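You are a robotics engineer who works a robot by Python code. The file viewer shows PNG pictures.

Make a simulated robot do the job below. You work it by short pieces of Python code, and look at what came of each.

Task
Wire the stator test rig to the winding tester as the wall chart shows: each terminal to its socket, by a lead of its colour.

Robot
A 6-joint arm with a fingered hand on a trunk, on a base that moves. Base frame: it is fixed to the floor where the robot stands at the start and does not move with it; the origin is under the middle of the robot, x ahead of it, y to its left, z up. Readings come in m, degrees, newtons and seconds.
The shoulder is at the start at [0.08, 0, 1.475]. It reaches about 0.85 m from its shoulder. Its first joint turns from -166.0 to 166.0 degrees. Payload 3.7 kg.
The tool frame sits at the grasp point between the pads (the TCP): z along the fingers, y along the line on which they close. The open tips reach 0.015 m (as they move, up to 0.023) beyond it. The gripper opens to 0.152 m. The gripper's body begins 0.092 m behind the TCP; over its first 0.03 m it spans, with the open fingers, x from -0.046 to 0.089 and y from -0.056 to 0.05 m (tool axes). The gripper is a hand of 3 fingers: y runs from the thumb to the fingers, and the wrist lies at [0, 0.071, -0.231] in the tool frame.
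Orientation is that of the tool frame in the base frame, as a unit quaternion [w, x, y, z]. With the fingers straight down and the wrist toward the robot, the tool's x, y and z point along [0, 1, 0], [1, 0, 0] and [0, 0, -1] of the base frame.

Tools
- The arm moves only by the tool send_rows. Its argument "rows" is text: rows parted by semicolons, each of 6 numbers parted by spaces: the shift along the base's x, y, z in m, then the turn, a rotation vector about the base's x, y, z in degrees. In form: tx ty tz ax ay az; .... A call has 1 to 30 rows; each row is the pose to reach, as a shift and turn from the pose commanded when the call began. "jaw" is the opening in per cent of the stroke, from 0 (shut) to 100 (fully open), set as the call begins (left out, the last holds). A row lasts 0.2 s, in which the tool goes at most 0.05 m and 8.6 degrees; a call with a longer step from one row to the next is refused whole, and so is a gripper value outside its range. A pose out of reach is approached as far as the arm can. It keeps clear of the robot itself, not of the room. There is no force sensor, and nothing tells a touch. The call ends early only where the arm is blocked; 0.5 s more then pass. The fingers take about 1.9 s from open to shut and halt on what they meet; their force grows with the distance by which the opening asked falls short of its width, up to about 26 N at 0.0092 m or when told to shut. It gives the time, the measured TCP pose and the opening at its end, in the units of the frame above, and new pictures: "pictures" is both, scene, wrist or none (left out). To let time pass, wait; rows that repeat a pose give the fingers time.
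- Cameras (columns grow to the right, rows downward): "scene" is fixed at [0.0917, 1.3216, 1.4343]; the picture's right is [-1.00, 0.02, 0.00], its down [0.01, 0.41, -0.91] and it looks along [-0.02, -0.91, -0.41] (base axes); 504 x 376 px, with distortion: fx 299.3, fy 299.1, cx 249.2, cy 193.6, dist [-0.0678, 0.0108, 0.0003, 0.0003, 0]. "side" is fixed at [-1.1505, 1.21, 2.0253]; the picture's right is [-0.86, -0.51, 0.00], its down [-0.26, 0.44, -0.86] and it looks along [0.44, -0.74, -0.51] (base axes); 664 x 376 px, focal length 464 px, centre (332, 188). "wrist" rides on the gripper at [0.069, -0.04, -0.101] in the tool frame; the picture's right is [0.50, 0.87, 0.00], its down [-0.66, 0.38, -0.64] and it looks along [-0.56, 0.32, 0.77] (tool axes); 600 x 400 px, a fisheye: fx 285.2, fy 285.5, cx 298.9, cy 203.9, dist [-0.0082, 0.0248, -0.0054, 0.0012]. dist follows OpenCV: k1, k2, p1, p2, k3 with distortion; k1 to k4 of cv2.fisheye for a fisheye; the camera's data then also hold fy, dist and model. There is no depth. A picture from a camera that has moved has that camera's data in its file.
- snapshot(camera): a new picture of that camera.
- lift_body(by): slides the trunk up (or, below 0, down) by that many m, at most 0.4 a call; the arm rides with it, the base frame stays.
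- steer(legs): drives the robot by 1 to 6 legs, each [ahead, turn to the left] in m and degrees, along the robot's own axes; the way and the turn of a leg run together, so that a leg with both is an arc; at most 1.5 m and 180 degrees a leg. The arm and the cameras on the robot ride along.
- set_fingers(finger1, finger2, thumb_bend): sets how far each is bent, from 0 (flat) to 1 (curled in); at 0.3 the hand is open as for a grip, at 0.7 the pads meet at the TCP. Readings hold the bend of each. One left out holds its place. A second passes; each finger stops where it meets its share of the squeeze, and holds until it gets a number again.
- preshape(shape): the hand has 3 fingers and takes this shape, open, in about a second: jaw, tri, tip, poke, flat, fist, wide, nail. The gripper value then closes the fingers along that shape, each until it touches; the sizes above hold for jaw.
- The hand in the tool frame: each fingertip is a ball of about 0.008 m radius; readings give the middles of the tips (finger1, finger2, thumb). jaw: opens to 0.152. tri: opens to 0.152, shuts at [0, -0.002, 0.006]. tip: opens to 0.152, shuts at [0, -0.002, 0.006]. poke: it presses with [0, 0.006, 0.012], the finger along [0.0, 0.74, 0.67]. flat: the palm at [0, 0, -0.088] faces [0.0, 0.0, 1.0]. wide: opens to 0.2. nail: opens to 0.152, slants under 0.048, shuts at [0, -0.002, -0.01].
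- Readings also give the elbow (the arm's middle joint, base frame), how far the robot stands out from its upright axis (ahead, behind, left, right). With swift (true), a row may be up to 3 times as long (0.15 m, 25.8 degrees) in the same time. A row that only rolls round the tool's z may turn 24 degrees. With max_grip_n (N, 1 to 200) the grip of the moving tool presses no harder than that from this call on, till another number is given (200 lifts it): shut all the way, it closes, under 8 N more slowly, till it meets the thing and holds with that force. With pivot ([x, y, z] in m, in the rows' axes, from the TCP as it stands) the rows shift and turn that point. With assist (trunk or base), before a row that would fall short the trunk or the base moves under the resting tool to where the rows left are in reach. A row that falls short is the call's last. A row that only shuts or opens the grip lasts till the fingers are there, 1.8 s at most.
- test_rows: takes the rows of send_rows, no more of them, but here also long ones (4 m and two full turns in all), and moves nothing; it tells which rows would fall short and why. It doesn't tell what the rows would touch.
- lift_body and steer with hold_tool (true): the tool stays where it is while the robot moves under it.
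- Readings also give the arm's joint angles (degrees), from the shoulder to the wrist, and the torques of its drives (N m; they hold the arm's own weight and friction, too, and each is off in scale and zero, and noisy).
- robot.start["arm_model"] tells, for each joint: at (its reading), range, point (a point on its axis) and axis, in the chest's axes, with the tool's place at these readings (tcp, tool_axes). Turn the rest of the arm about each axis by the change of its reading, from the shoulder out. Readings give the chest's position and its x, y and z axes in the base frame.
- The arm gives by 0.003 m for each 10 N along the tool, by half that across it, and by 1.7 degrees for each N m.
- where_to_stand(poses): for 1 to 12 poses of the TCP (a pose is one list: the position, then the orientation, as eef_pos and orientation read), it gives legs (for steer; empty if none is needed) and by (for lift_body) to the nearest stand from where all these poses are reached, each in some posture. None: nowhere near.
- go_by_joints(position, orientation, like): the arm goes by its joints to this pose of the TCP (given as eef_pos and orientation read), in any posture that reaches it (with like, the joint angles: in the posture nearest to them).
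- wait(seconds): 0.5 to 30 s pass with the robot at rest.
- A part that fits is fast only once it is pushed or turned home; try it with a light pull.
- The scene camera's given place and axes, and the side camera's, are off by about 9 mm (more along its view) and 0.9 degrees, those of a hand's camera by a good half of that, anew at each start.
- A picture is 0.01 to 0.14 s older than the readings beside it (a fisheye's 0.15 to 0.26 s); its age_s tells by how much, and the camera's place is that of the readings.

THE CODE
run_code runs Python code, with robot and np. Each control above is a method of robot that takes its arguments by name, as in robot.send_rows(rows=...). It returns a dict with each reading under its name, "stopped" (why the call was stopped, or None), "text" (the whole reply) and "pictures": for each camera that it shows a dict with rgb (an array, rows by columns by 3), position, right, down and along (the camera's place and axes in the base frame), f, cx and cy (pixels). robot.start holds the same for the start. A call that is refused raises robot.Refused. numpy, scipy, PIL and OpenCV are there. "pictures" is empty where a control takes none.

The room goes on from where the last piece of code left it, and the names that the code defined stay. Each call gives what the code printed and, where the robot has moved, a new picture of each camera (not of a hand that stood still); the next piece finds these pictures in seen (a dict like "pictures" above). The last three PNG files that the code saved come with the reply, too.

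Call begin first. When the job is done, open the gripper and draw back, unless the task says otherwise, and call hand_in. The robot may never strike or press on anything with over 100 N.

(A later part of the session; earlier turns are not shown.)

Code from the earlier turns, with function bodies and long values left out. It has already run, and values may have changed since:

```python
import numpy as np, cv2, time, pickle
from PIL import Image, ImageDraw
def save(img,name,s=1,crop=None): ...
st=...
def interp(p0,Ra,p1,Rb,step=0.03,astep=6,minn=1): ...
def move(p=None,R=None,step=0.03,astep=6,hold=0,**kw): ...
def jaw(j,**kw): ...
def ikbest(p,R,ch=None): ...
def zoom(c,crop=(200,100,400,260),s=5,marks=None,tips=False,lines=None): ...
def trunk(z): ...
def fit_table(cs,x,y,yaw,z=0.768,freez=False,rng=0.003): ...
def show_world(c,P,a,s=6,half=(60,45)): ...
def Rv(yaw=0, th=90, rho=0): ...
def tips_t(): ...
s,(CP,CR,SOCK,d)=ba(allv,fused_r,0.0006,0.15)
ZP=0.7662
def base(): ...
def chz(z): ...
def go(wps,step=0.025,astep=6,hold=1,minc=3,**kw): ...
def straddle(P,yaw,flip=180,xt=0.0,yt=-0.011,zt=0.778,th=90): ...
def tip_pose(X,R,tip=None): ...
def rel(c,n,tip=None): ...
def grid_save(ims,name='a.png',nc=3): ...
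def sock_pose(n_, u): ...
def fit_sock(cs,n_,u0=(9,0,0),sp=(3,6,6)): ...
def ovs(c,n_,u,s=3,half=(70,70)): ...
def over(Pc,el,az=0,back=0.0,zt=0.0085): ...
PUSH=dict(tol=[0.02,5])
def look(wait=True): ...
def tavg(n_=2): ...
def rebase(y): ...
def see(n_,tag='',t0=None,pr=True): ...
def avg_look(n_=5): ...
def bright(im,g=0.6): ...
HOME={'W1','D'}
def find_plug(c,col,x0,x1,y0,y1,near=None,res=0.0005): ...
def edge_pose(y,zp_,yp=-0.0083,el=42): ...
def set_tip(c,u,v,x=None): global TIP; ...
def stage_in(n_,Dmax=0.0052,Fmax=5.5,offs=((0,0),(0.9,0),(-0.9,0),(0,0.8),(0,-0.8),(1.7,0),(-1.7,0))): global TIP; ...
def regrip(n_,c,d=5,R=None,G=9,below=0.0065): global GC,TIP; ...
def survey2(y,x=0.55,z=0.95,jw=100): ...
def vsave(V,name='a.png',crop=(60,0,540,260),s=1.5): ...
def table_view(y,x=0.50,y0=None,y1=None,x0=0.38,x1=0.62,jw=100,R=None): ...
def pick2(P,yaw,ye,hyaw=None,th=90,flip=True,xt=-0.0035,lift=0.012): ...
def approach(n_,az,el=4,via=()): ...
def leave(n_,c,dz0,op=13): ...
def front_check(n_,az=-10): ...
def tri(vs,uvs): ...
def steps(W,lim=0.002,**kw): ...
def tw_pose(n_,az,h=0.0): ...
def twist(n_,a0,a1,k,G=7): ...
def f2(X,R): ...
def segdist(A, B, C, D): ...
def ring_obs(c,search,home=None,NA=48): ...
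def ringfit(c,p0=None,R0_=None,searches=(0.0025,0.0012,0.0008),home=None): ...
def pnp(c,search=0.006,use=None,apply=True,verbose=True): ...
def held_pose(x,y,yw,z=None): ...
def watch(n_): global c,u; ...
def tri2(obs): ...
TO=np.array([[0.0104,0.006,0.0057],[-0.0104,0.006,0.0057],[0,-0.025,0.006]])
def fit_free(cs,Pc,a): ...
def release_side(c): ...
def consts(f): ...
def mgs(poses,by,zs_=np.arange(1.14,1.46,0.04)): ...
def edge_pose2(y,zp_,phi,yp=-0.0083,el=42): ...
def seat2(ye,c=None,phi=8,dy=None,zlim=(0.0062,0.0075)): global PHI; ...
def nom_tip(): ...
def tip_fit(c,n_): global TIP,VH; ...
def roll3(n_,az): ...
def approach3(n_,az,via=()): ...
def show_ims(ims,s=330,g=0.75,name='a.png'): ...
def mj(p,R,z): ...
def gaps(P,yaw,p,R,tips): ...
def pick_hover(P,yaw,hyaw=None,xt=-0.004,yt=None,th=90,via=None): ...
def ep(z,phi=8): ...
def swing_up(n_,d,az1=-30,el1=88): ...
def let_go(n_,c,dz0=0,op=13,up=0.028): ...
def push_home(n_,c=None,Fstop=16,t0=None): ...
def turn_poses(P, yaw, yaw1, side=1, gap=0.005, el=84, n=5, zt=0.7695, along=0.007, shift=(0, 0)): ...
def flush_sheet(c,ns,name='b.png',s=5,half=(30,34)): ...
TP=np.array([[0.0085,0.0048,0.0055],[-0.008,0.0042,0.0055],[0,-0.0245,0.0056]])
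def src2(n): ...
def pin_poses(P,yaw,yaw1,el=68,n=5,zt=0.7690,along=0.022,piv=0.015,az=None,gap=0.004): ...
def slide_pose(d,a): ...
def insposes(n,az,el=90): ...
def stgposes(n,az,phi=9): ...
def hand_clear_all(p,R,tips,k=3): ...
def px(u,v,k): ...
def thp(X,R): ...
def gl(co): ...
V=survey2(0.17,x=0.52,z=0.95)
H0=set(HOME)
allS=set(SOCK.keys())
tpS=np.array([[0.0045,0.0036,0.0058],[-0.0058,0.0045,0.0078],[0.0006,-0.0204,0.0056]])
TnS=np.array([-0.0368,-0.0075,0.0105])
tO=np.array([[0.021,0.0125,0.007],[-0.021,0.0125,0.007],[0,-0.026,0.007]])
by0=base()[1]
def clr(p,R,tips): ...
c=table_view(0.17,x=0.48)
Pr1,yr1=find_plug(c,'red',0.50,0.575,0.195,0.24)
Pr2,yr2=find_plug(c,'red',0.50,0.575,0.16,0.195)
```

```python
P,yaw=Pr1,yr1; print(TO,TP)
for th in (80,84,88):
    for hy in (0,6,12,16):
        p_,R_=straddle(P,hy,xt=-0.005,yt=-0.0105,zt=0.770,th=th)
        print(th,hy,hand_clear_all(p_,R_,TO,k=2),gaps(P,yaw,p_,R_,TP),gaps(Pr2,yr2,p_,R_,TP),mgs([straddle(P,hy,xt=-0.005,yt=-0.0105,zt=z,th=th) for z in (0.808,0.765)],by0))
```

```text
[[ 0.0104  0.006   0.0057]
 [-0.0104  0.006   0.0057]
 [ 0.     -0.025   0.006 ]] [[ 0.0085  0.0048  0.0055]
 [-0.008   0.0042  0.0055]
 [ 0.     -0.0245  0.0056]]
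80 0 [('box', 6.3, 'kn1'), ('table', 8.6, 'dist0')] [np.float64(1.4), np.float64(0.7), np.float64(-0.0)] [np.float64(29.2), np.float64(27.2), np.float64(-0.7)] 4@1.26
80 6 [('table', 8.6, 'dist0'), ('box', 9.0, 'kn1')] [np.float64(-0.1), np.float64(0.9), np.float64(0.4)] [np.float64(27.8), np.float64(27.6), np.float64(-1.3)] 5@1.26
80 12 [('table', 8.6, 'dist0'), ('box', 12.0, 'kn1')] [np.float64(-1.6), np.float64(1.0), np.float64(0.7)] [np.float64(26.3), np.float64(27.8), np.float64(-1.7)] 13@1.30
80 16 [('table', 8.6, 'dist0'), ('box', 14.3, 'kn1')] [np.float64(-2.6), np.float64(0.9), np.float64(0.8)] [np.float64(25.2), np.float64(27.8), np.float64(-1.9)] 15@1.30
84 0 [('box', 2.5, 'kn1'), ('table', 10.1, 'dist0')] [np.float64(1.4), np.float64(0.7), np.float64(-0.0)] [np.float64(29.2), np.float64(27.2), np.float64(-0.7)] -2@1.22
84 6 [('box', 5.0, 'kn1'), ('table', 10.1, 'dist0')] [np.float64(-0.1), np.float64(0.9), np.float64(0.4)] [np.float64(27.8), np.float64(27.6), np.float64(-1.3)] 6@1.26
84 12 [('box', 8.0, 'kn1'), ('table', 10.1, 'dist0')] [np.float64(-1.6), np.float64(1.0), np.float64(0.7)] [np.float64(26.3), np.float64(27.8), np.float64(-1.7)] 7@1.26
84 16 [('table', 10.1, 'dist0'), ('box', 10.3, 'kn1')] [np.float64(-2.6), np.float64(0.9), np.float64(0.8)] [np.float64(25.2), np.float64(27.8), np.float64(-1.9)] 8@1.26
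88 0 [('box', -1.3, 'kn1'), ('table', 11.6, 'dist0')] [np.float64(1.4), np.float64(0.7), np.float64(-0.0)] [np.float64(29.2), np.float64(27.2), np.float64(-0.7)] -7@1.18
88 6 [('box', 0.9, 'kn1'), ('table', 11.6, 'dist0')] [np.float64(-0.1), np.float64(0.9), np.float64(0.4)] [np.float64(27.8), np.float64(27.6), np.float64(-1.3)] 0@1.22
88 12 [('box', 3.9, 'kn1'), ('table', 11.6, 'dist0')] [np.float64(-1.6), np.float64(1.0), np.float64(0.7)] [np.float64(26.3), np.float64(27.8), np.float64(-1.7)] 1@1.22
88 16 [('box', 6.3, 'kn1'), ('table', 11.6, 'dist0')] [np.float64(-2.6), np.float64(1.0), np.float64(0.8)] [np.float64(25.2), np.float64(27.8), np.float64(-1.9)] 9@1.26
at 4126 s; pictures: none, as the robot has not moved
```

```python
def pk(P,hy,th): return [straddle(np.array(P),hy,xt=-0.005,yt=-0.0105,zt=z,th=th) for z in (0.808,0.765)]
def stg(n,az): R_=Rv(az,9); return [(tip_pose(SOCK[n]+[0,0,dz],R_,TnS),R_) for dz in (0.01,-0.008)]
for by in (0.0,0.03,0.06,0.09,0.12,0.16):
    print('by',by,'pickR',mgs(pk(Pr1,4,83),by),'pickR2',mgs(pk(Pr2,5,83),by),'pickB',mgs(pk([0.527,0.111,0.766],0,86),by),'edge.19',mgs([edge_pose(0.19,0.005)],by),'edge-.035',mgs([edge_pose(-0.035,0.005)],by),'stgW2',mgs(stg('W2',4),by),'stgFE',mgs(stg('FE',10),by),'stgJ',[mgs(stg('J',a),by) for a in(-14,4)],'ins',[mgs(insposes(n,-30),by) for n in('W2','FE','H','J')])
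```

```text
by 0.0 pickR 8@1.30 pickR2 15@1.34 pickB 13@1.38 edge.19 40@1.42 edge-.035 47@1.46 stgW2 62@1.30 stgFE 63@1.30 stgJ ['60@1.30', '45@1.34'] ins ['35@1.34', '36@1.34', '30@1.38', '25@1.38']
by 0.03 pickR 14@1.34 pickR2 14@1.34 pickB 18@1.38 edge.19 43@1.42 edge-.035 45@1.46 stgW2 63@1.30 stgFE 60@1.30 stgJ ['61@1.30', '41@1.34'] ins ['38@1.34', '34@1.34', '26@1.38', '24@1.34']
by 0.06 pickR 13@1.34 pickR2 18@1.38 pickB 19@1.38 edge.19 42@1.42 edge-.035 43@1.46 stgW2 64@1.30 stgFE 55@1.30 stgJ ['63@1.30', '36@1.30'] ins ['37@1.34', '32@1.34', '24@1.34', '23@1.34']
by 0.09 pickR 18@1.38 pickR2 22@1.38 pickB 20@1.38 edge.19 41@1.42 edge-.035 40@1.46 stgW2 64@1.30 stgFE 49@1.30 stgJ ['58@1.30', '32@1.30'] ins ['35@1.34', '30@1.34', '23@1.34', '21@1.34']
by 0.12 pickR 22@1.38 pickR2 23@1.38 pickB 22@1.38 edge.19 40@1.42 edge-.035 39@1.42 stgW2 64@1.30 stgFE 44@1.30 stgJ ['54@1.30', '29@1.30'] ins ['32@1.34', '28@1.34', '22@1.34', '18@1.30']
by 0.16 pickR 23@1.38 pickR2 25@1.38 pickB 25@1.38 edge.19 42@1.46 edge-.035 41@1.42 stgW2 59@1.30 stgFE 38@1.30 stgJ ['49@1.30', '25@1.30'] ins ['30@1.34', '27@1.34', '18@1.30', '14@1.26']
at 4126 s; pictures: none, as the robot has not moved
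```

```python
jaw(25)
go([([0.485,0.12,0.95],Rv(0,45)),([0.50,base()[1],0.95],Rv(0,40))],step=0.03)
rebase(0.075); by0=base()[1]; print(st.p)
```

```text
tool radius 0.5048 tool z 1.04
base [0.0009 0.0772 0.5   ] [0.0022, 0.077, 1.3767]
[0.5045 0.0887 1.0396]
at 4142 s; pictures: scene, wrist, side
```

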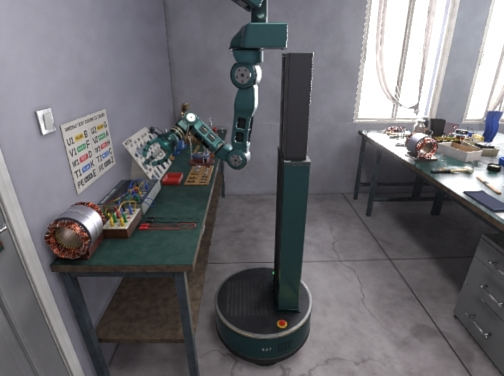

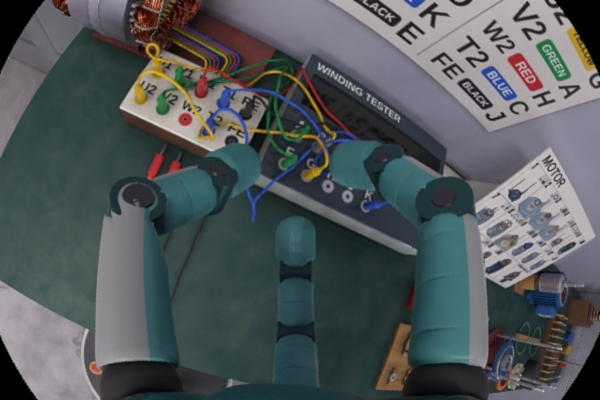

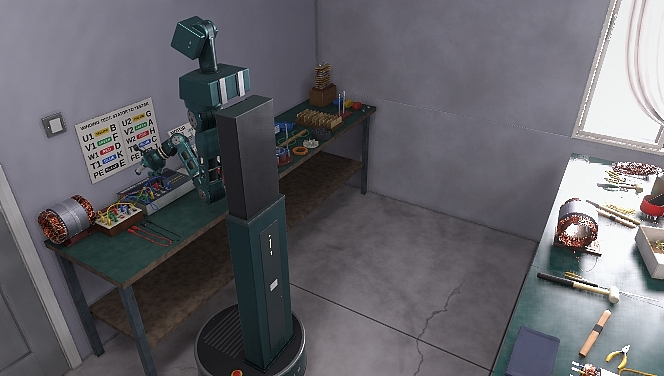

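```python
trunk(1.35); go([([0.49,0.13,0.95],Rv(-5,50))],step=0.03)
c=table_view(0.18,x=0.49); print(src2('resync'))
Pr1,yr1=find_plug(c,'red',0.50,0.575,0.195,0.24); Pr2,yr2=find_plug(c,'red',0.50,0.575,0.16,0.195)
```

```text
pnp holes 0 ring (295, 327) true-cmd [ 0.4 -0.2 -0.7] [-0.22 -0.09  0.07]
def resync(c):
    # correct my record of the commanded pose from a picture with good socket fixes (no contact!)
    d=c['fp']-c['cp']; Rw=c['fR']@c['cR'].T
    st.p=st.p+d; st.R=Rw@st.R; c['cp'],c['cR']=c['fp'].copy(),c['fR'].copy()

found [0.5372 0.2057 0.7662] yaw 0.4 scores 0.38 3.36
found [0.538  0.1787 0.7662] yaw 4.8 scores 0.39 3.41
at 4148 s; pictures: scene, wrist, side, a.png
```

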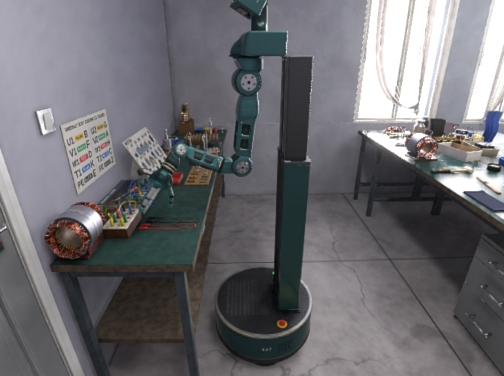

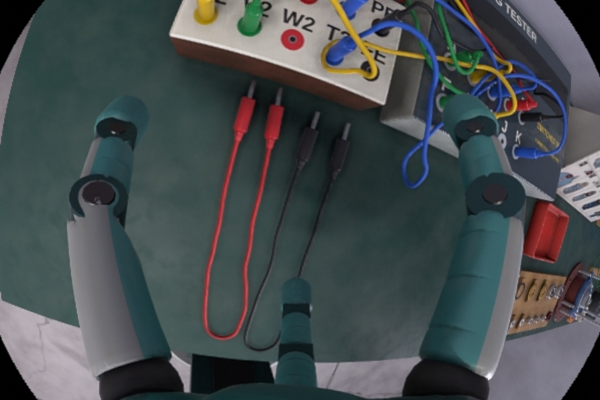

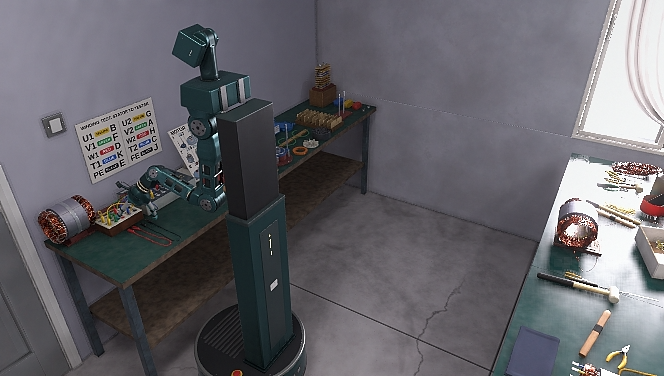

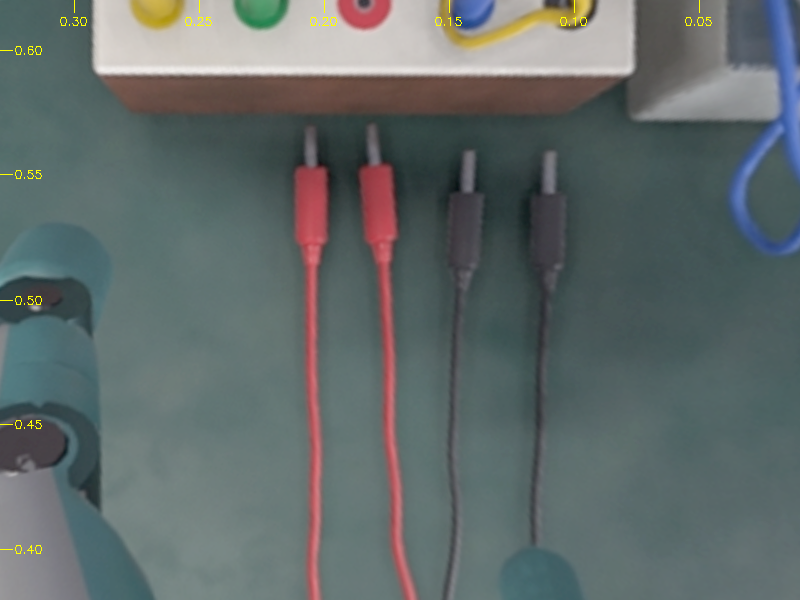

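```python
c,held=pick2(Pr1,yr1,0.195,hyaw=4,th=83,xt=-0.005)
```

```text
trunk 1.38 margin 19 (now 1.35: 15)
plug [0.5379 0.2056 0.7662] yaw 0.1 score 3.18
clearance at surface (5.0, 'kn1', 'box')
down at 0.7688256101005515 [0.7688 0.7702 0.7708] [-1.1 -0.5  3.7]
plug [0.5373 0.2058 0.7662] yaw 0.2 score 3.15 tool [ -3.8 -11.1  10. ]
[[5.8, 3.4, 5.6], [-7.0, 4.4, 7.0], [0.5, -19.4, 5.9]]
[[5.8, 3.4, 5.6], [-7.0, 4.4, 7.0], [0.5, -19.4, 5.9]]
HELD
[[5.8, 3.4, 5.6], [-7.0, 4.4, 7.0], [0.5, -19.4, 5.9]]
gap 23.3
[[5.8, 3.4, 5.6], [-7.0, 4.4, 7.0], [0.5, -19.4, 5.9]] [-8.5 26.1]
at 4180 s; pictures: scene, wrist, side, a.png
```

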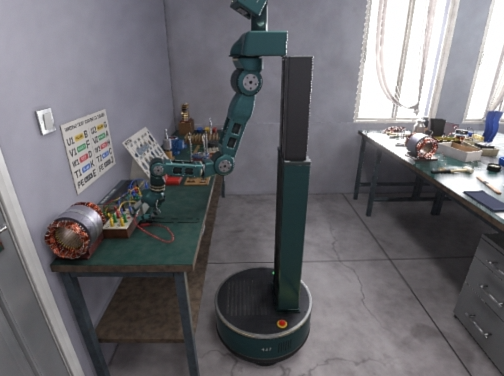

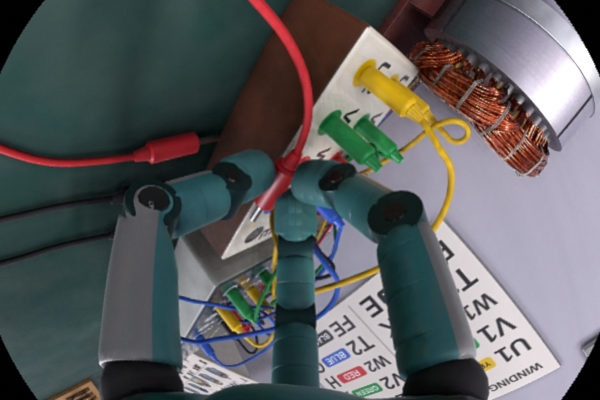

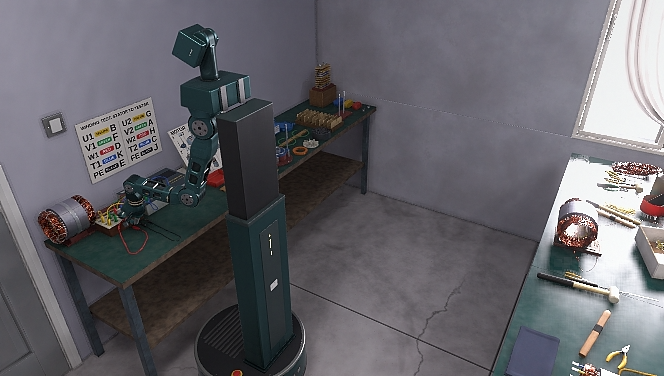

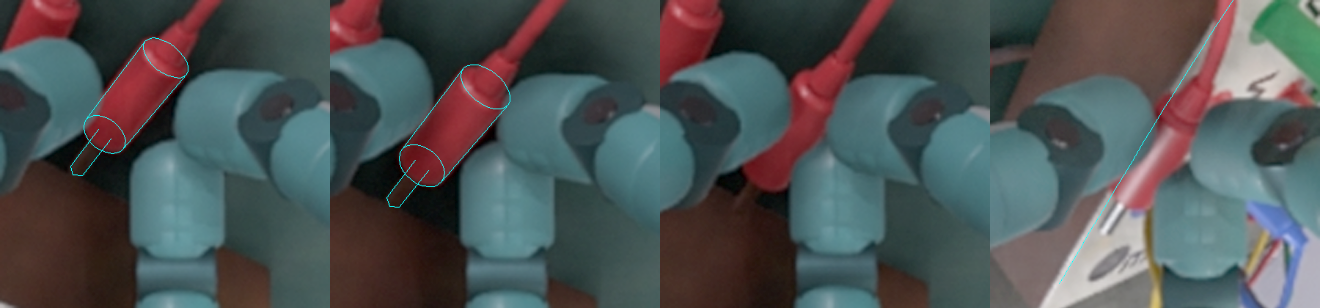

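```python
c,ims,ok=seat2(0.195,c=c,phi=10)
grid_save([bright(cv2.resize(i,(330,308)),0.7) for i in ims],nc=4); print(ok)
```

```text
edge offset -1.8 rel -0.2
z 10.5 [ 0.2 -0.4  0.3] [[5.8, 3.4, 5.6], [-7.0, 4.4, 7.0], [0.5, -19.4, 5.9]]
z 9.0 [-0.3 -1.1 -1.6] [[5.8, 3.4, 5.6], [-7.0, 4.4, 7.0], [0.5, -19.4, 5.9]]
z 7.5 [-0.6 -1.4 -1.1] [[5.8, 3.4, 5.6], [-7.0, 4.4, 7.0], [0.5, -19.4, 5.9]]
z 6.0 [-1.2 -1.9 -5. ] [[5.8, 3.4, 5.6], [-5.8, 4.1, 6.9], [0.5, -19.4, 5.9]]
contact at 8.5
to 6.2
[[5.3, 3.6, 6.5], [-6.1, 3.4, 6.0], [0.2, -20.7, 6.1]]
SEATED gap 24.2
True
at 4191 s; pictures: scene, wrist, side, a.png
```

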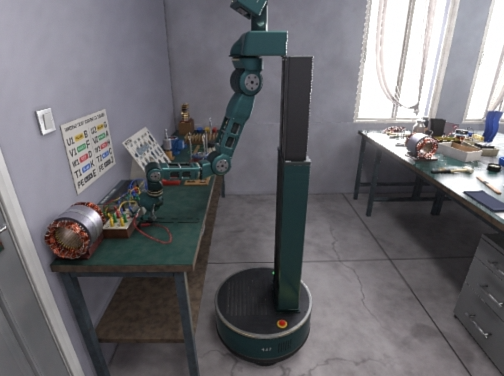

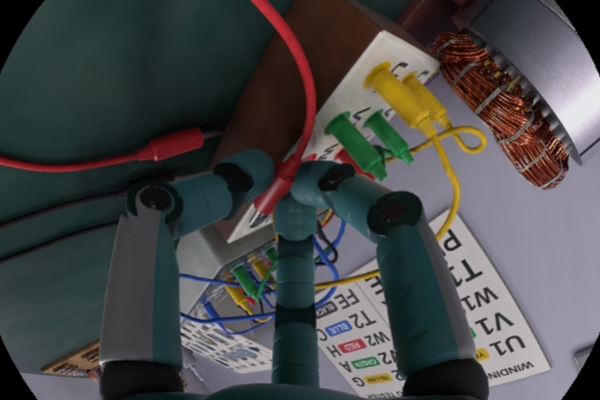

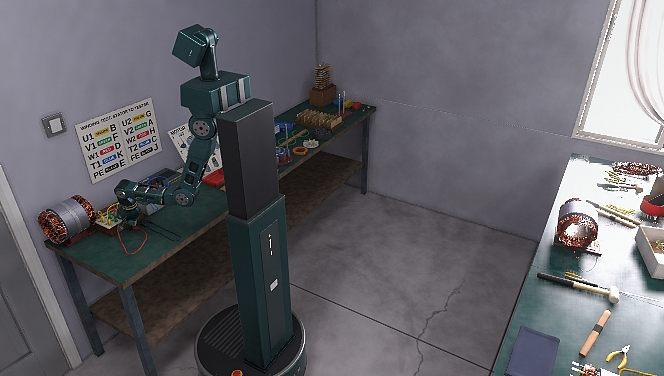

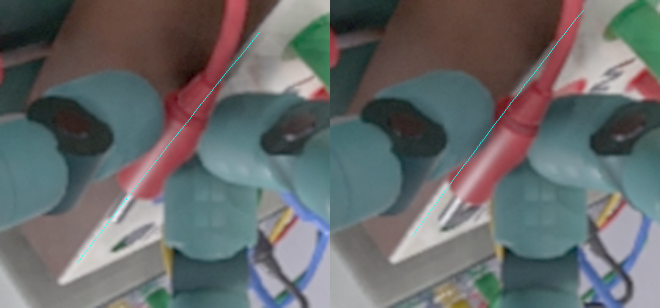

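```python
move(st.p+[-0.012,0,0.005],step=0.005); trunk(1.30)
c=roll3('W2',3)
print(hand_clear_all(tip_pose(SOCK['W2']+[0,0,-0.007],st.R),st.R,np.array(c['tips'])))
```

```text
pnp holes 0 ring (179, 201) true-cmd [ 0.6  0.2 -0.3] [-0.15  0.42 -0.35]
[[5.3, 3.6, 6.5], [-6.1, 3.4, 6.0], [0.2, -20.7, 6.1]]
VH [ -3.8  -8.3   7.3 -80.8   0.8] score 2.61 TIP [-36.4  -7.8  12.5] px [250.2 223.6] [-11.8   2.9   6.7]
grid origin 234 201 scale 10
[('plug', 4.9, 'dist2'), ('box', 5.6, 'mid1'), ('table', 41.2, 'kn1')]
at 4199 s; pictures: scene, wrist, side, b.png
```

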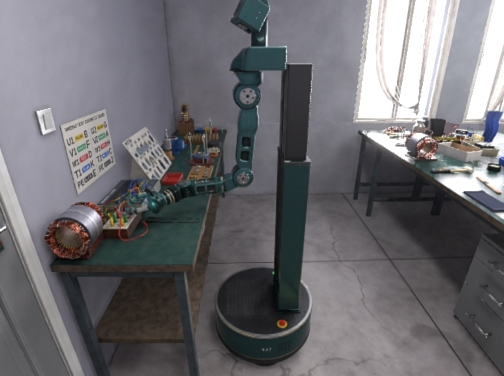

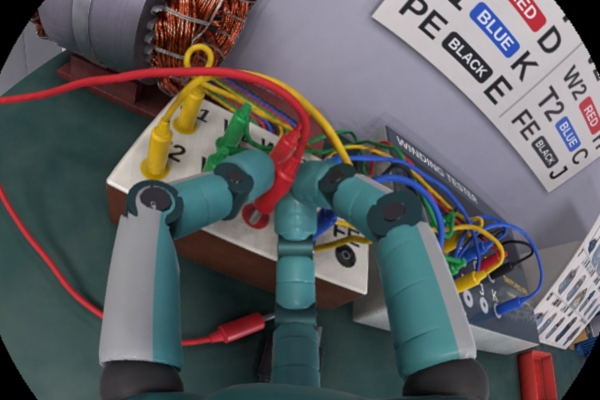

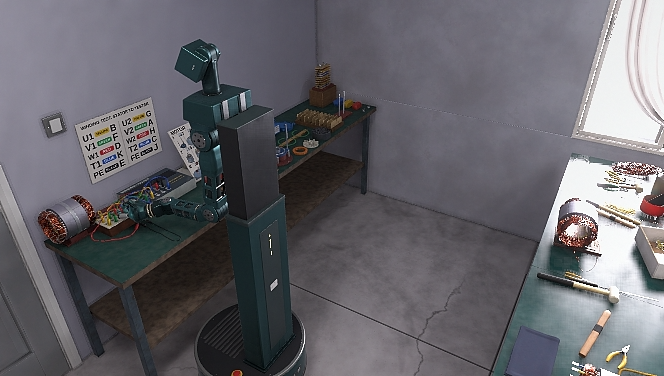

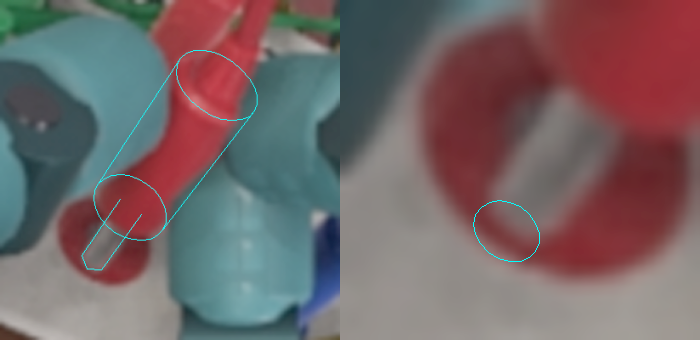

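```python
set_tip(c,251.5,221.8,-0.0353)
c,ims,d=stage_in('W2',Dmax=0.0068,Fmax=4.5)
grid_save([bright(i,0.7) for i in ims],nc=3)
```

```text
TIP [-35.3  -7.6  13.1]
servo 4 [-0.2 -0.3  1.1]
dn [ 0.3 -0.   0. ] dev [ 0.2 -0.5  0.3] F [1.7 0.6 0.3] 
dn [-0.2  0.  -2.4] dev [-0.2 -0.5 -0.3] F [-0.4  0.5 -0.4] 
dn [ 0.4  0.2 -3.4] dev [-0.1 -0.2  0.4] F [ 1.1 -0.2  1.9] 
dn [ 0.   0.3 -4.3] dev [-0.6 -0.2  1.3] F [-0.9 -0.   4.2] 
dn [ 0.6  0.2 -5.1] dev [-0.1 -0.3  2.3] F [-1.8 -0.4  5.9] 
STAGED (0, 0) depth 5.1 [[6.0, 3.5, 6.2], [-6.1, 3.4, 6.0], [0.2, -20.7, 6.1]]
at 4212 s; pictures: scene, wrist, side, a.png
```

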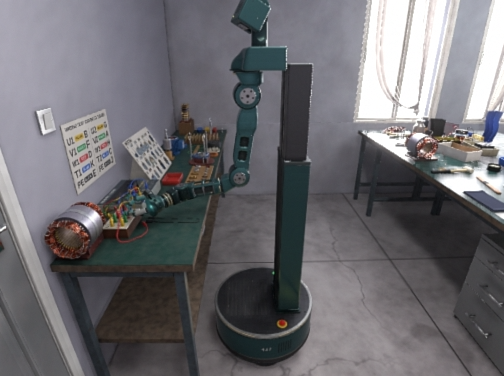

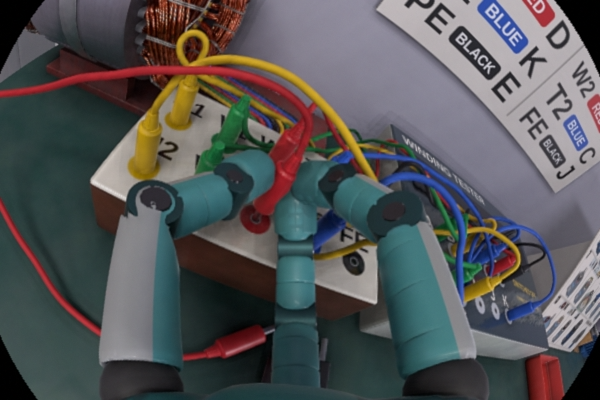

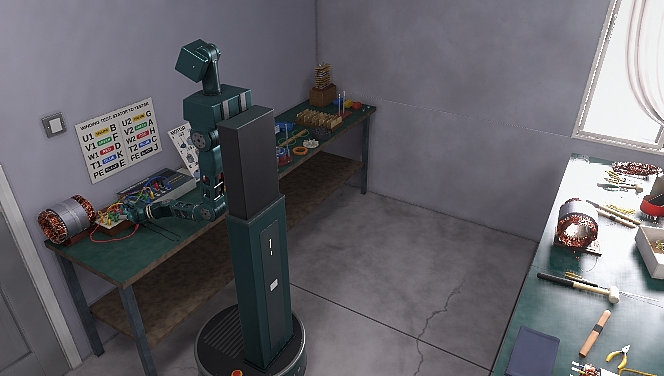

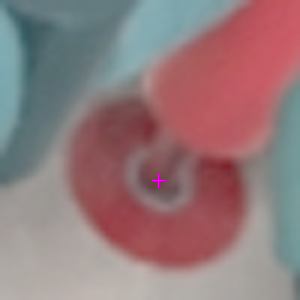

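```python
print(src2('deeper')); print(src2('see')); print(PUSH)
c=avg_look(2); pnp(c); u_,s_=fit_sock([c],'W2',u0=(5.5,0,0),sp=(1.5,4,4)); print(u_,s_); save(bright(ovs(c,'W2',u_),0.7),'a.png')
```

```text
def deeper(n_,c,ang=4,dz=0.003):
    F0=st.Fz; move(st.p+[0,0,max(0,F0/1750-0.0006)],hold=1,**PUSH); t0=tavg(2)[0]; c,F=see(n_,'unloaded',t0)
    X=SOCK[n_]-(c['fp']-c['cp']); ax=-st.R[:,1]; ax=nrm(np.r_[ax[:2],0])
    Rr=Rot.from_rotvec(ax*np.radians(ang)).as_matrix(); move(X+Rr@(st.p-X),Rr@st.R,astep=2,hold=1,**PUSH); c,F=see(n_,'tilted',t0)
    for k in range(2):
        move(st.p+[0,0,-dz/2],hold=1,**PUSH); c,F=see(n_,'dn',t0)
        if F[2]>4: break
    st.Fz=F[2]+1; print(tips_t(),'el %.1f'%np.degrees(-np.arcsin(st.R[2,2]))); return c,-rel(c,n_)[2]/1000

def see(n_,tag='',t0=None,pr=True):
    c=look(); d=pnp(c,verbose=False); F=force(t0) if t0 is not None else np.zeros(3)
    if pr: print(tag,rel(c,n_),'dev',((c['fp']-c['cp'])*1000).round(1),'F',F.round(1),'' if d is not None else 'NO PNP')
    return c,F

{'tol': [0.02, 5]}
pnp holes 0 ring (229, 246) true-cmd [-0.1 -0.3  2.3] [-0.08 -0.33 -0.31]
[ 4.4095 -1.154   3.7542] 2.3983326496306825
at 4212 s; pictures: scene, wrist, side, a.png
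```

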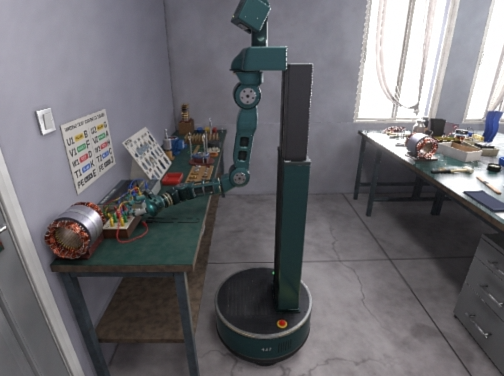

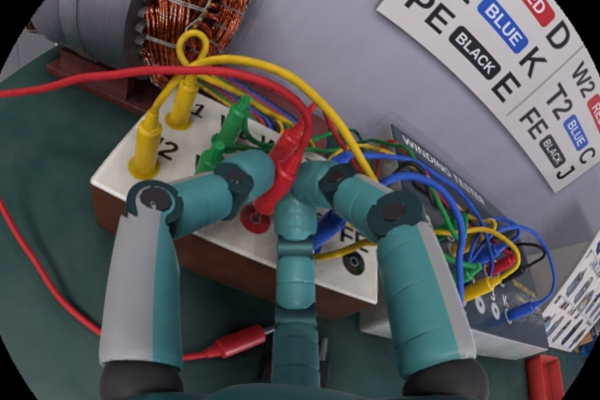

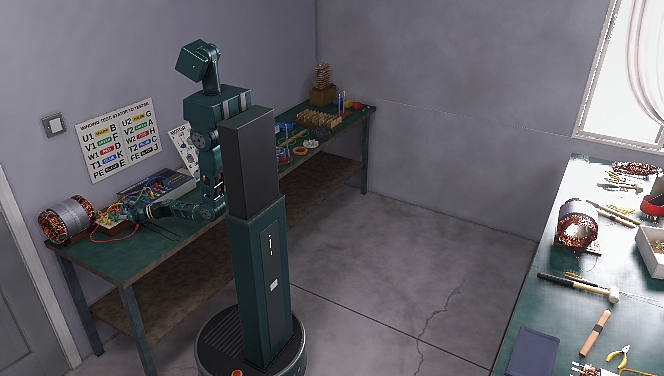

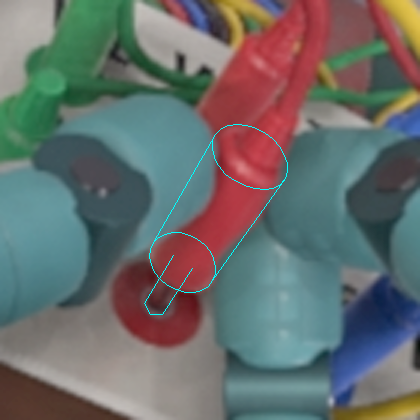

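```python
t0=tavg(2)[0]; F0=np.array([-1.8,-0.4,5.9])
for dv in ([-0.0007,-0.0002,0],[0,0,-0.001],[-0.0005,0,-0.0005]):
    move(st.p+dv,hold=1,**PUSH); c,F=see('W2','w',t0)
    d=-rel(c,'W2')[2]/1000
    if d>0.0068 or F[2]>2.5: break
st.Fz=5.9+F[2]; print(st.Fz,tips_t())
u_,s_=fit_sock([c],'W2',u0=(d*1000,0,0),sp=(1.5,4,4)); print(u_,s_); save(bright(ovs(c,'W2',u_),0.7),'a.png')
```

```text
w [-0.   0.1 -5.3] dev [-0.  -0.2  2.1] F [-0.7 -0.1  0.5] 
w [-0.4  0.1 -7. ] dev [-0.3 -0.2  1.4] F [-0.5 -0.8 -1.1] 
4.7567771200521785 [[6.0, 3.5, 6.2], [-6.1, 3.4, 6.0], [0.2, -20.7, 6.1]]
[ 5.7717 -4.1136  4.4806] 2.3381218859906885
at 4216 s; pictures: scene, wrist, side, a.png
```

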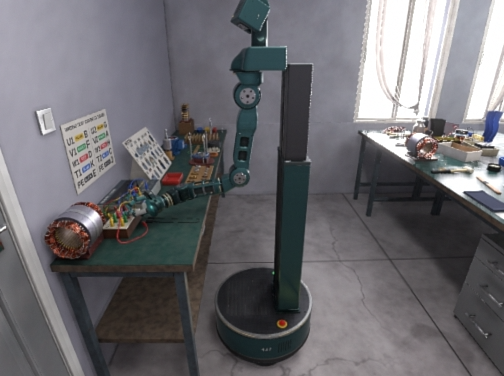

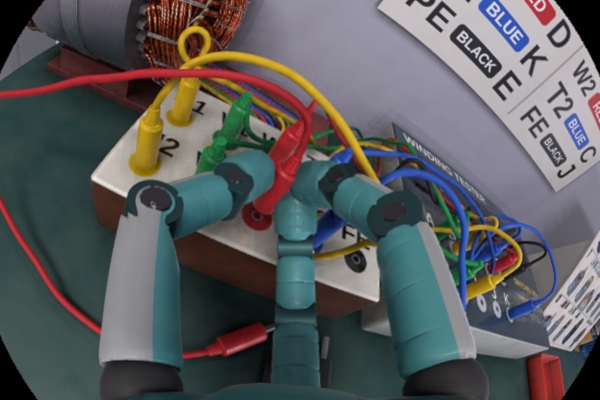

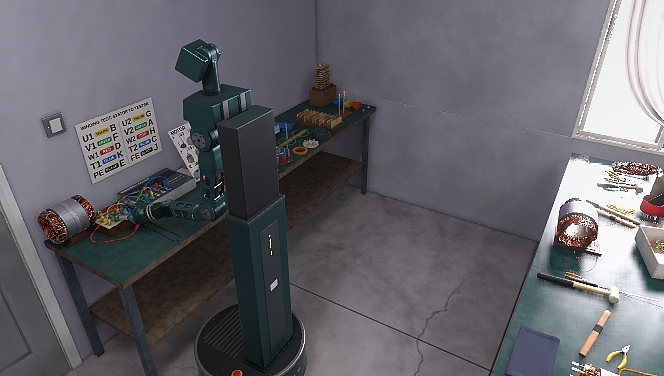

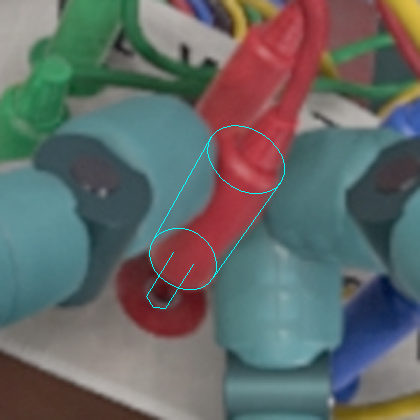

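```python
d=0.0068; Pcc,a_=sock_pose('W2',(d*1000,0,0))
for el in (12,25,45,68,88):
    print(el,[(az,)+hand_clear_all(*over(Pcc,el,az,0.008 if el in(12,25,88) else 0.010),tO,k=1)[0] for az in (-30,-20,-10,0,5)])
```

```text
12 [(-30, 'plug', -9.0, 'dist2'), (-20, 'plug', -6.0, 'dist2'), (-10, 'box', -1.8, 'dist1'), (0, 'box', -2.8, 'dist1'), (5, 'box', -3.0, 'dist1')]
25 [(-30, 'plug', -10.3, 'dist2'), (-20, 'plug', -5.4, 'dist2'), (-10, 'plug', 0.2, 'dist2'), (0, 'box', 4.5, 'dist1'), (5, 'box', 3.9, 'dist1')]
45 [(-30, 'plug', -5.8, 'dist2'), (-20, 'plug', -5.6, 'dist2'), (-10, 'plug', -1.4, 'dist2'), (0, 'plug', 4.2, 'dist2'), (5, 'plug', 7.0, 'dist2')]
68 [(-30, 'plug', 0.6, 'dist2'), (-20, 'plug', -0.8, 'dist2'), (-10, 'plug', -0.8, 'dist2'), (0, 'plug', 0.9, 'dist2'), (5, 'plug', 2.7, 'dist2')]
88 [(-30, 'plug', 5.9, 'dist2'), (-20, 'plug', 1.7, 'dist2'), (-10, 'plug', -0.9, 'dist2'), (0, 'plug', -1.2, 'dist2'), (5, 'plug', -1.1, 'dist2')]
at 4216 s; pictures: none, as the robot has not moved
```

```python
def swing_path(Pc_,az0,az1=-30):
    def ov(el,az,back,up=0): p,R=over(Pc_,el,az,back); return (p+[0,0,up],R)
    return [ov(14,az0,0.008,0.006),ov(25,az0,0.008,0.004),ov(45,az0,0.010,0.003),ov(66,az0*0.5,0.014,0.004),ov(80,az1*0.6,0.018,0.002),ov(88,az1,0.016),ov(88,az1,0.008)]
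Wp=swing_path(Pcc,4)
pth=[]
for (pa,Ra),(pb,Rb) in zip(Wp[:-1],Wp[1:]): pth+=interp(pa,Ra,pb,Rb,0.004,4)
print([hand_clear_all(p,R,tO,k=1)[0][1] for p,R in pth]); print([mgs([w],by0) for w in Wp]); print([round(ikbest(p,R,chz(1.33))[1]) for p,R in Wp])
```

```text
[5.1, 6.4, 7.8, 8.3, 7.9, 7.6, 7.4, 7.3, 7.1, 7.1, 7.3, 7.7, 8.2, 8.9, 8.5, 8.4, 8.6, 9.0, 9.5, 10.0, 10.4, 10.1, 10.1, 10.4, 11.1, 8.3, 5.9]
['63@1.34', '62@1.34', '58@1.42', '46@1.42', '45@1.42', '46@1.38', '45@1.38']
[66, 60, 51, 32, 34, 37, 39]
at 4216 s; pictures: none, as the robot has not moved
```

```python
def stand2(n_,d,c,az0,az1=-30,zt=1.33):
    release_side(c); move(st.p+[0,0,0.004],step=0.004,hold=1); trunk(zt)
    cs=[look()]; pnp(cs[0],verbose=False); Pq,a=sock_pose(n_,(d*1000,0,0)); Wq=swing_path(Pq,az0,az1)
    go(Wq[:3],step=0.008,astep=4,minc=-2); cs.append(look()); pnp(cs[1],verbose=False)
    u,s_=fit_sock(cs,n_,u0=(d*1000,0,0),sp=(1.5,4,4)); print('standing',u.round(1),'score %.2f'%s_)
    Pq,a=sock_pose(n_,u); Wq=swing_path(Pq,az0,az1)
    go(Wq[3:],step=0.008,astep=4,minc=-2); c=look(); pnp(c)
    grid_save([bright(ovs(x,n_,u),0.7) for x in cs+[c]]); return c,u
c,u=stand2('W2',d,c,4)
```

```text
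standing [ 8.3 -0.9  4.4] score 2.57
pnp holes 0 ring (238, 274) true-cmd [ 0.6 -0.   1. ] [ 0.19 -0.35 -0.15]
at 4233 s; pictures: scene, wrist, side, a.png
```

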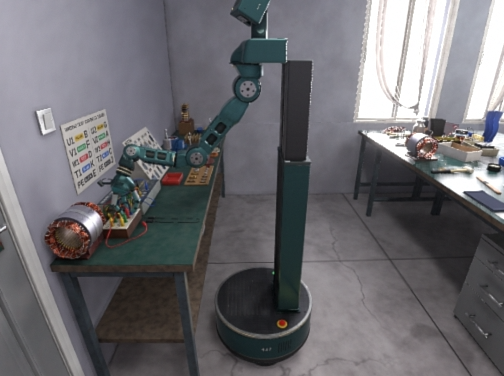

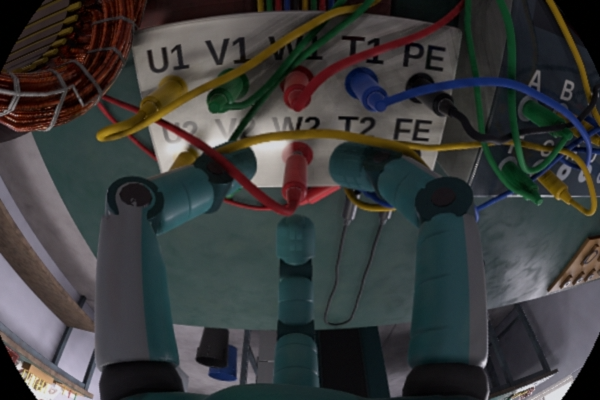

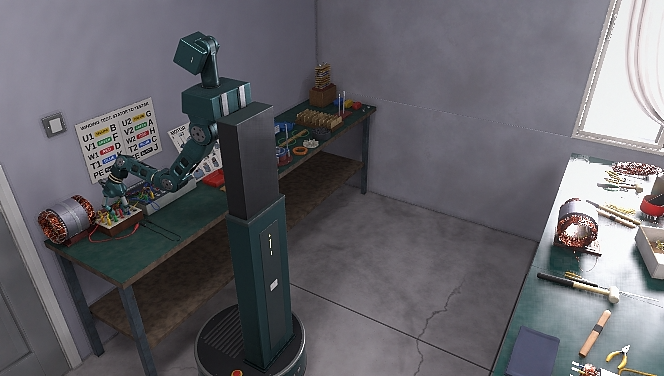

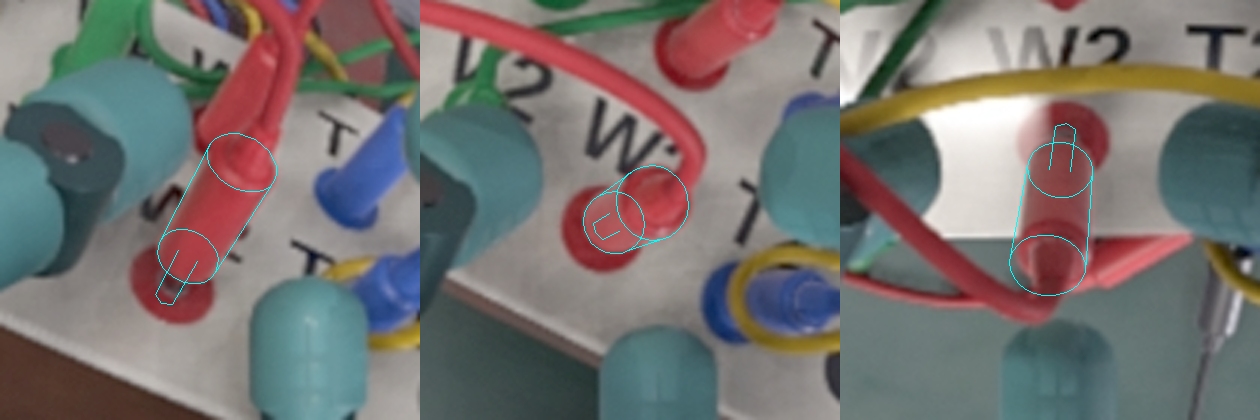

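```python
c=regrip('W2',c,u[0]-0.5,R=Rv(-30,90),G=9); jaw(0,max_grip_n=14)
print(hand_clear_all(tip_pose(SOCK['W2']+[0,0,-0.0186],st.R),st.R,np.array(st.r['fingertips'])))
c,t0,D_,dz0=push_home('W2'); save(bright(zoom(c,(200,100,400,260),3),0.7),'a.png')
```

```text
grip off [2.1 0.6] r 14.1 [[11.7, 7.3, 4.0], [-10.2, 6.3, 5.0], [-0.1, -16.0, 5.3]]
grip off [2.2 0.5] r 13.6 [[11.7, 7.3, 4.0], [-8.7, 4.9, 3.8], [-0.1, -16.0, 5.3]]
grip off [-0.4 -0.3] r 13.6 [[11.7, 7.3, 4.0], [-8.7, 4.9, 3.8], [-0.1, -16.0, 5.3]]
TIP [ 2.7 -3.  46.8] lean 1.6 [[10.8, 5.9, 4.1], [-7.9, 5.3, 3.4], [0.5, -14.9, 4.9]]
[('plug', 2.9, 'dj0'), ('box', 25.4, 'dist2'), ('stator', 40.8, 'kn2')]
start [ 0.3  0.  -7.7] dev [ 1.2 -0.2  0.9] F [ 0.1  0.  -0.1] 
7.7:0N 10.3:3N 11.4:4N 12.7:8N 13.5:9N 14.5:12N 18.0:11N 18.7:13N 19.1:16N 
 (0.4,0.4) (0.7,0.5) (0.8,0.7) (0.9,0.9) (1.4,0.9) (1.2,1.1) (1.3,0.8) (1.1,1.1) [[9.9, 6.1, 4.1], [-6.2, 4.3, 3.0], [-0.2, -13.9, 3.4]]
at 4252 s; pictures: scene, wrist, side, a.png
```

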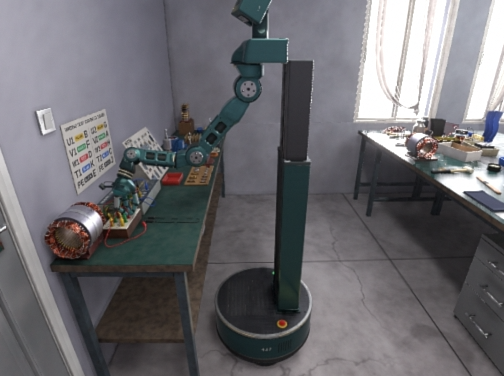

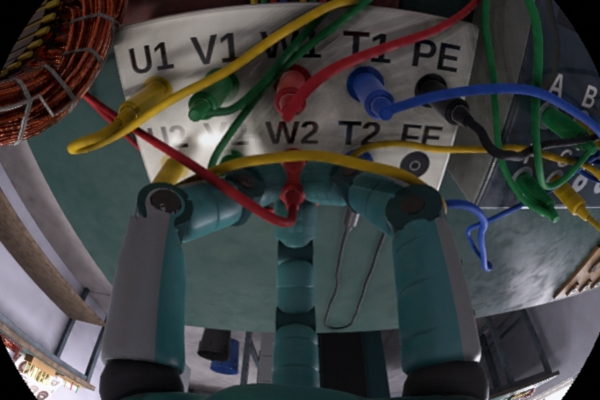

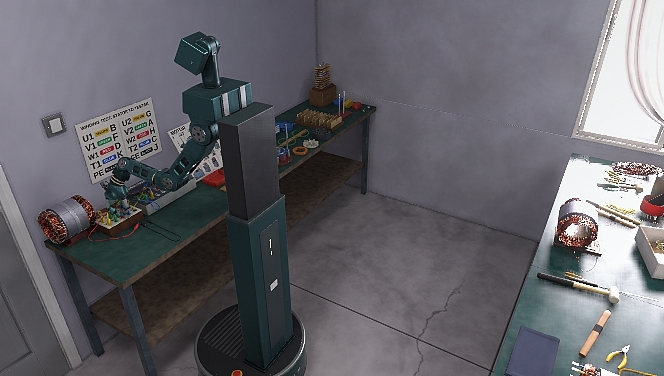

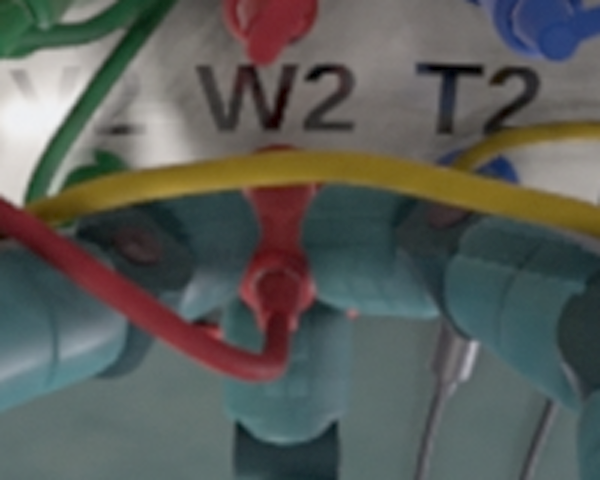

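```python
let_go('W2',c,dz0,op=10,up=0.024); c=look(); ims=[bright(zoom(c,(130,70,480,300),1.3),0.7)]
jaw(18)
ok=steps([(st.p+[-0.004,0,0.016],st.R),(st.p+[-0.010,-0.004,0.035],st.R),(st.p+[-0.018,-0.008,0.055],st.R)],step=0.008,minc=-3); c=look(); ims.append(bright(zoom(c,(130,70,480,300),1.3),0.7)); grid_save(ims,nc=2)
```

```text
[0.59  0.189 0.876] [-0.1 -0.9 -0.3]
[0.584 0.185 0.895] [0.2 0.8 0.5]
[0.576 0.181 0.915] [ 0.2 -1.1  0.6]
at 4259 s; pictures: scene, wrist, side, a.png
```

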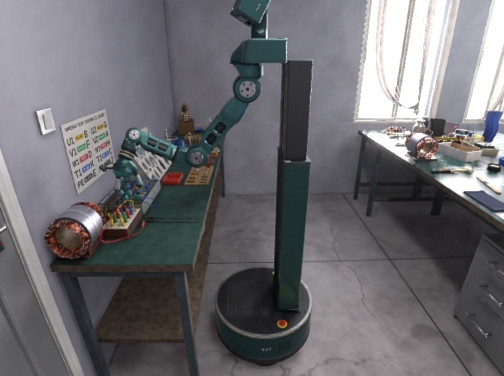

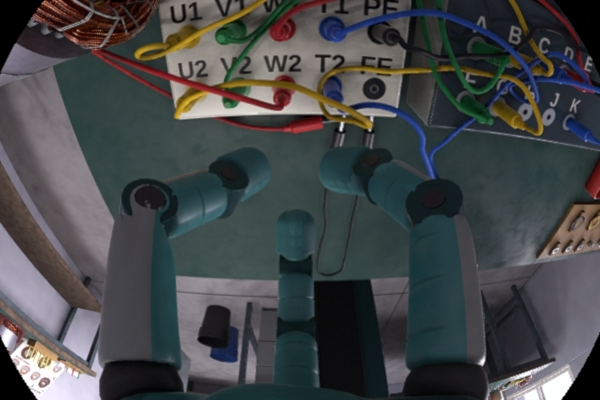

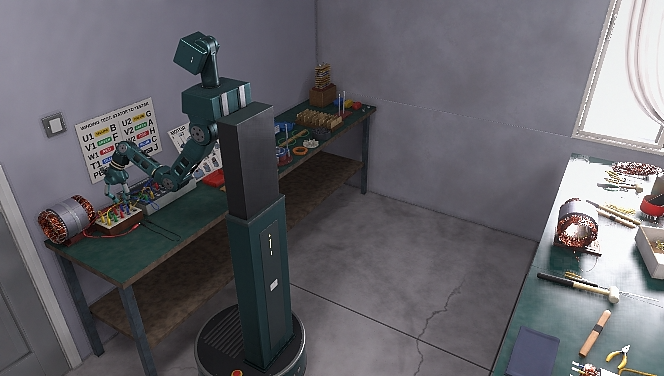

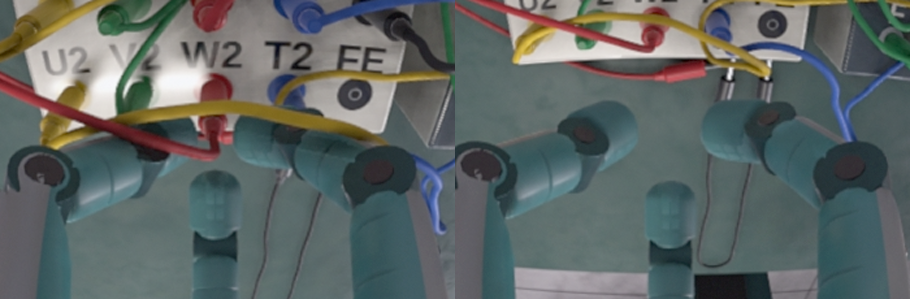

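```python
c=front_check('W2'); im1=Image.open('b.png').copy() if 'Image' in globals() else None
go([([0.50,0.19,0.92],Rv(-5,40))],step=0.03)
c=table_view(0.22,x=0.49,x0=0.42,x1=0.68)
```

```text
pnp holes 0 ring (323, 347) true-cmd [0.6 0.7 0.1] [-0.27 -0.03 -0.07]
pnp holes 0 ring (258, 273) true-cmd [0.4 0.1 1.3] [0.17 0.38 0.28]
at 4269 s; pictures: scene, wrist, side, b.png, a.png
```

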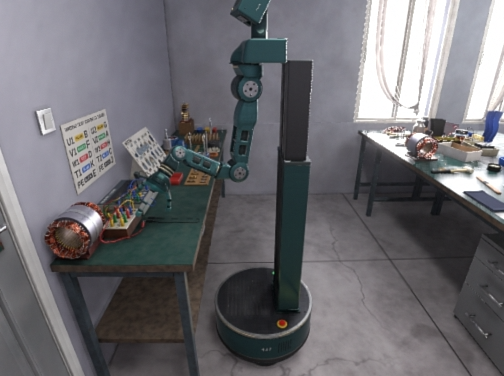

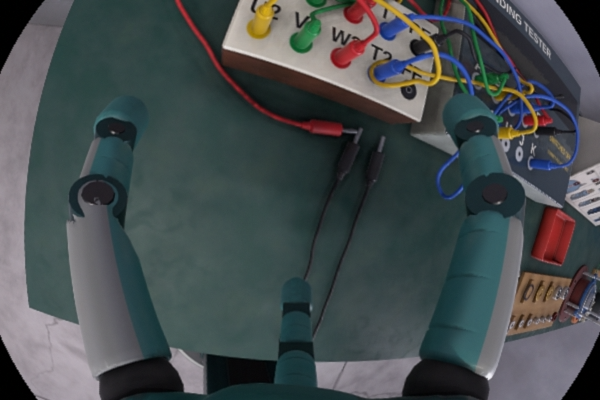

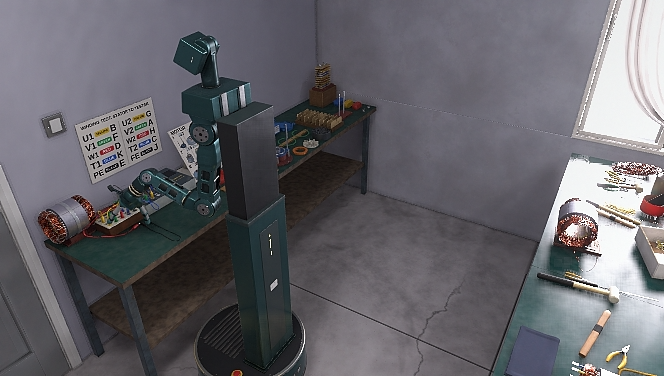

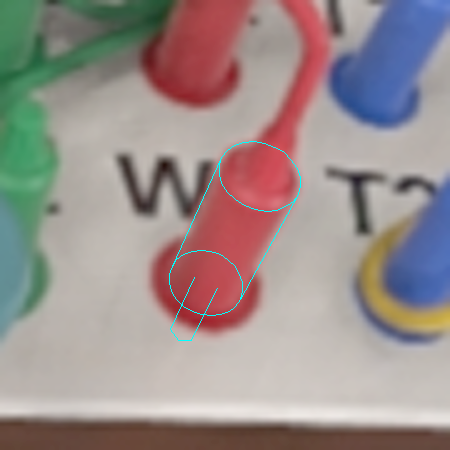

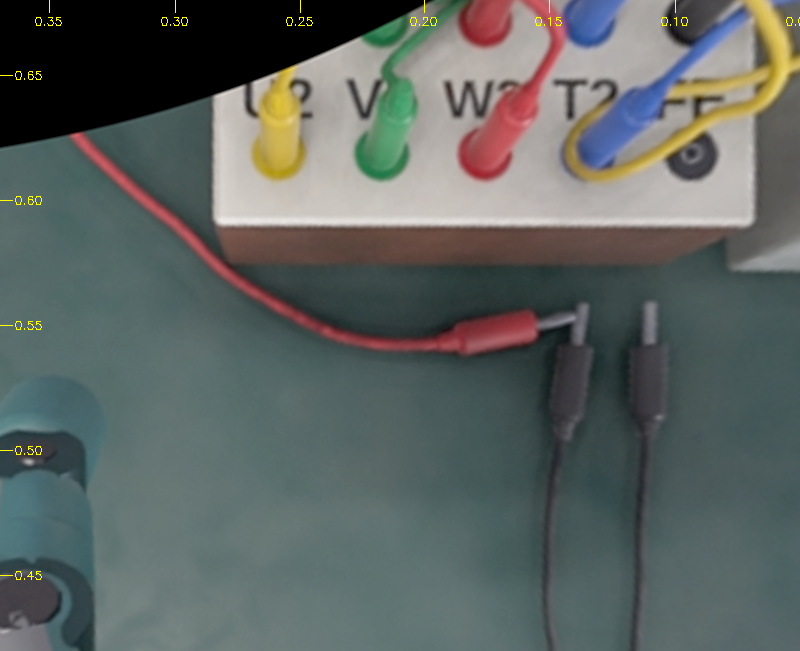

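```python
Pb,yb,s_=fit_table([c],0.5273,0.111,0,z=ZP); print(Pb,yb,s_); print(fit_table([c],0.526,0.141,-8,z=ZP)); Pr2,yr2=find_plug(c,'red',0.52,0.575,0.14,0.20)
V=survey2(0.11,x=0.52,z=0.95); vsave(V,crop=(160,10,460,210),s=2.4)
```

```text
[0.5264 0.1118 0.7662] -3.542162430637418 2.360871675098824
(array([0.5267, 0.1419, 0.7662]), np.float64(-9.4810708660181), np.float64(2.616279755421818))
found [0.5471 0.1727 0.7662] yaw -79.4 scores 0.35 3.65
at 4275 s; pictures: scene, wrist, side, a.png
```

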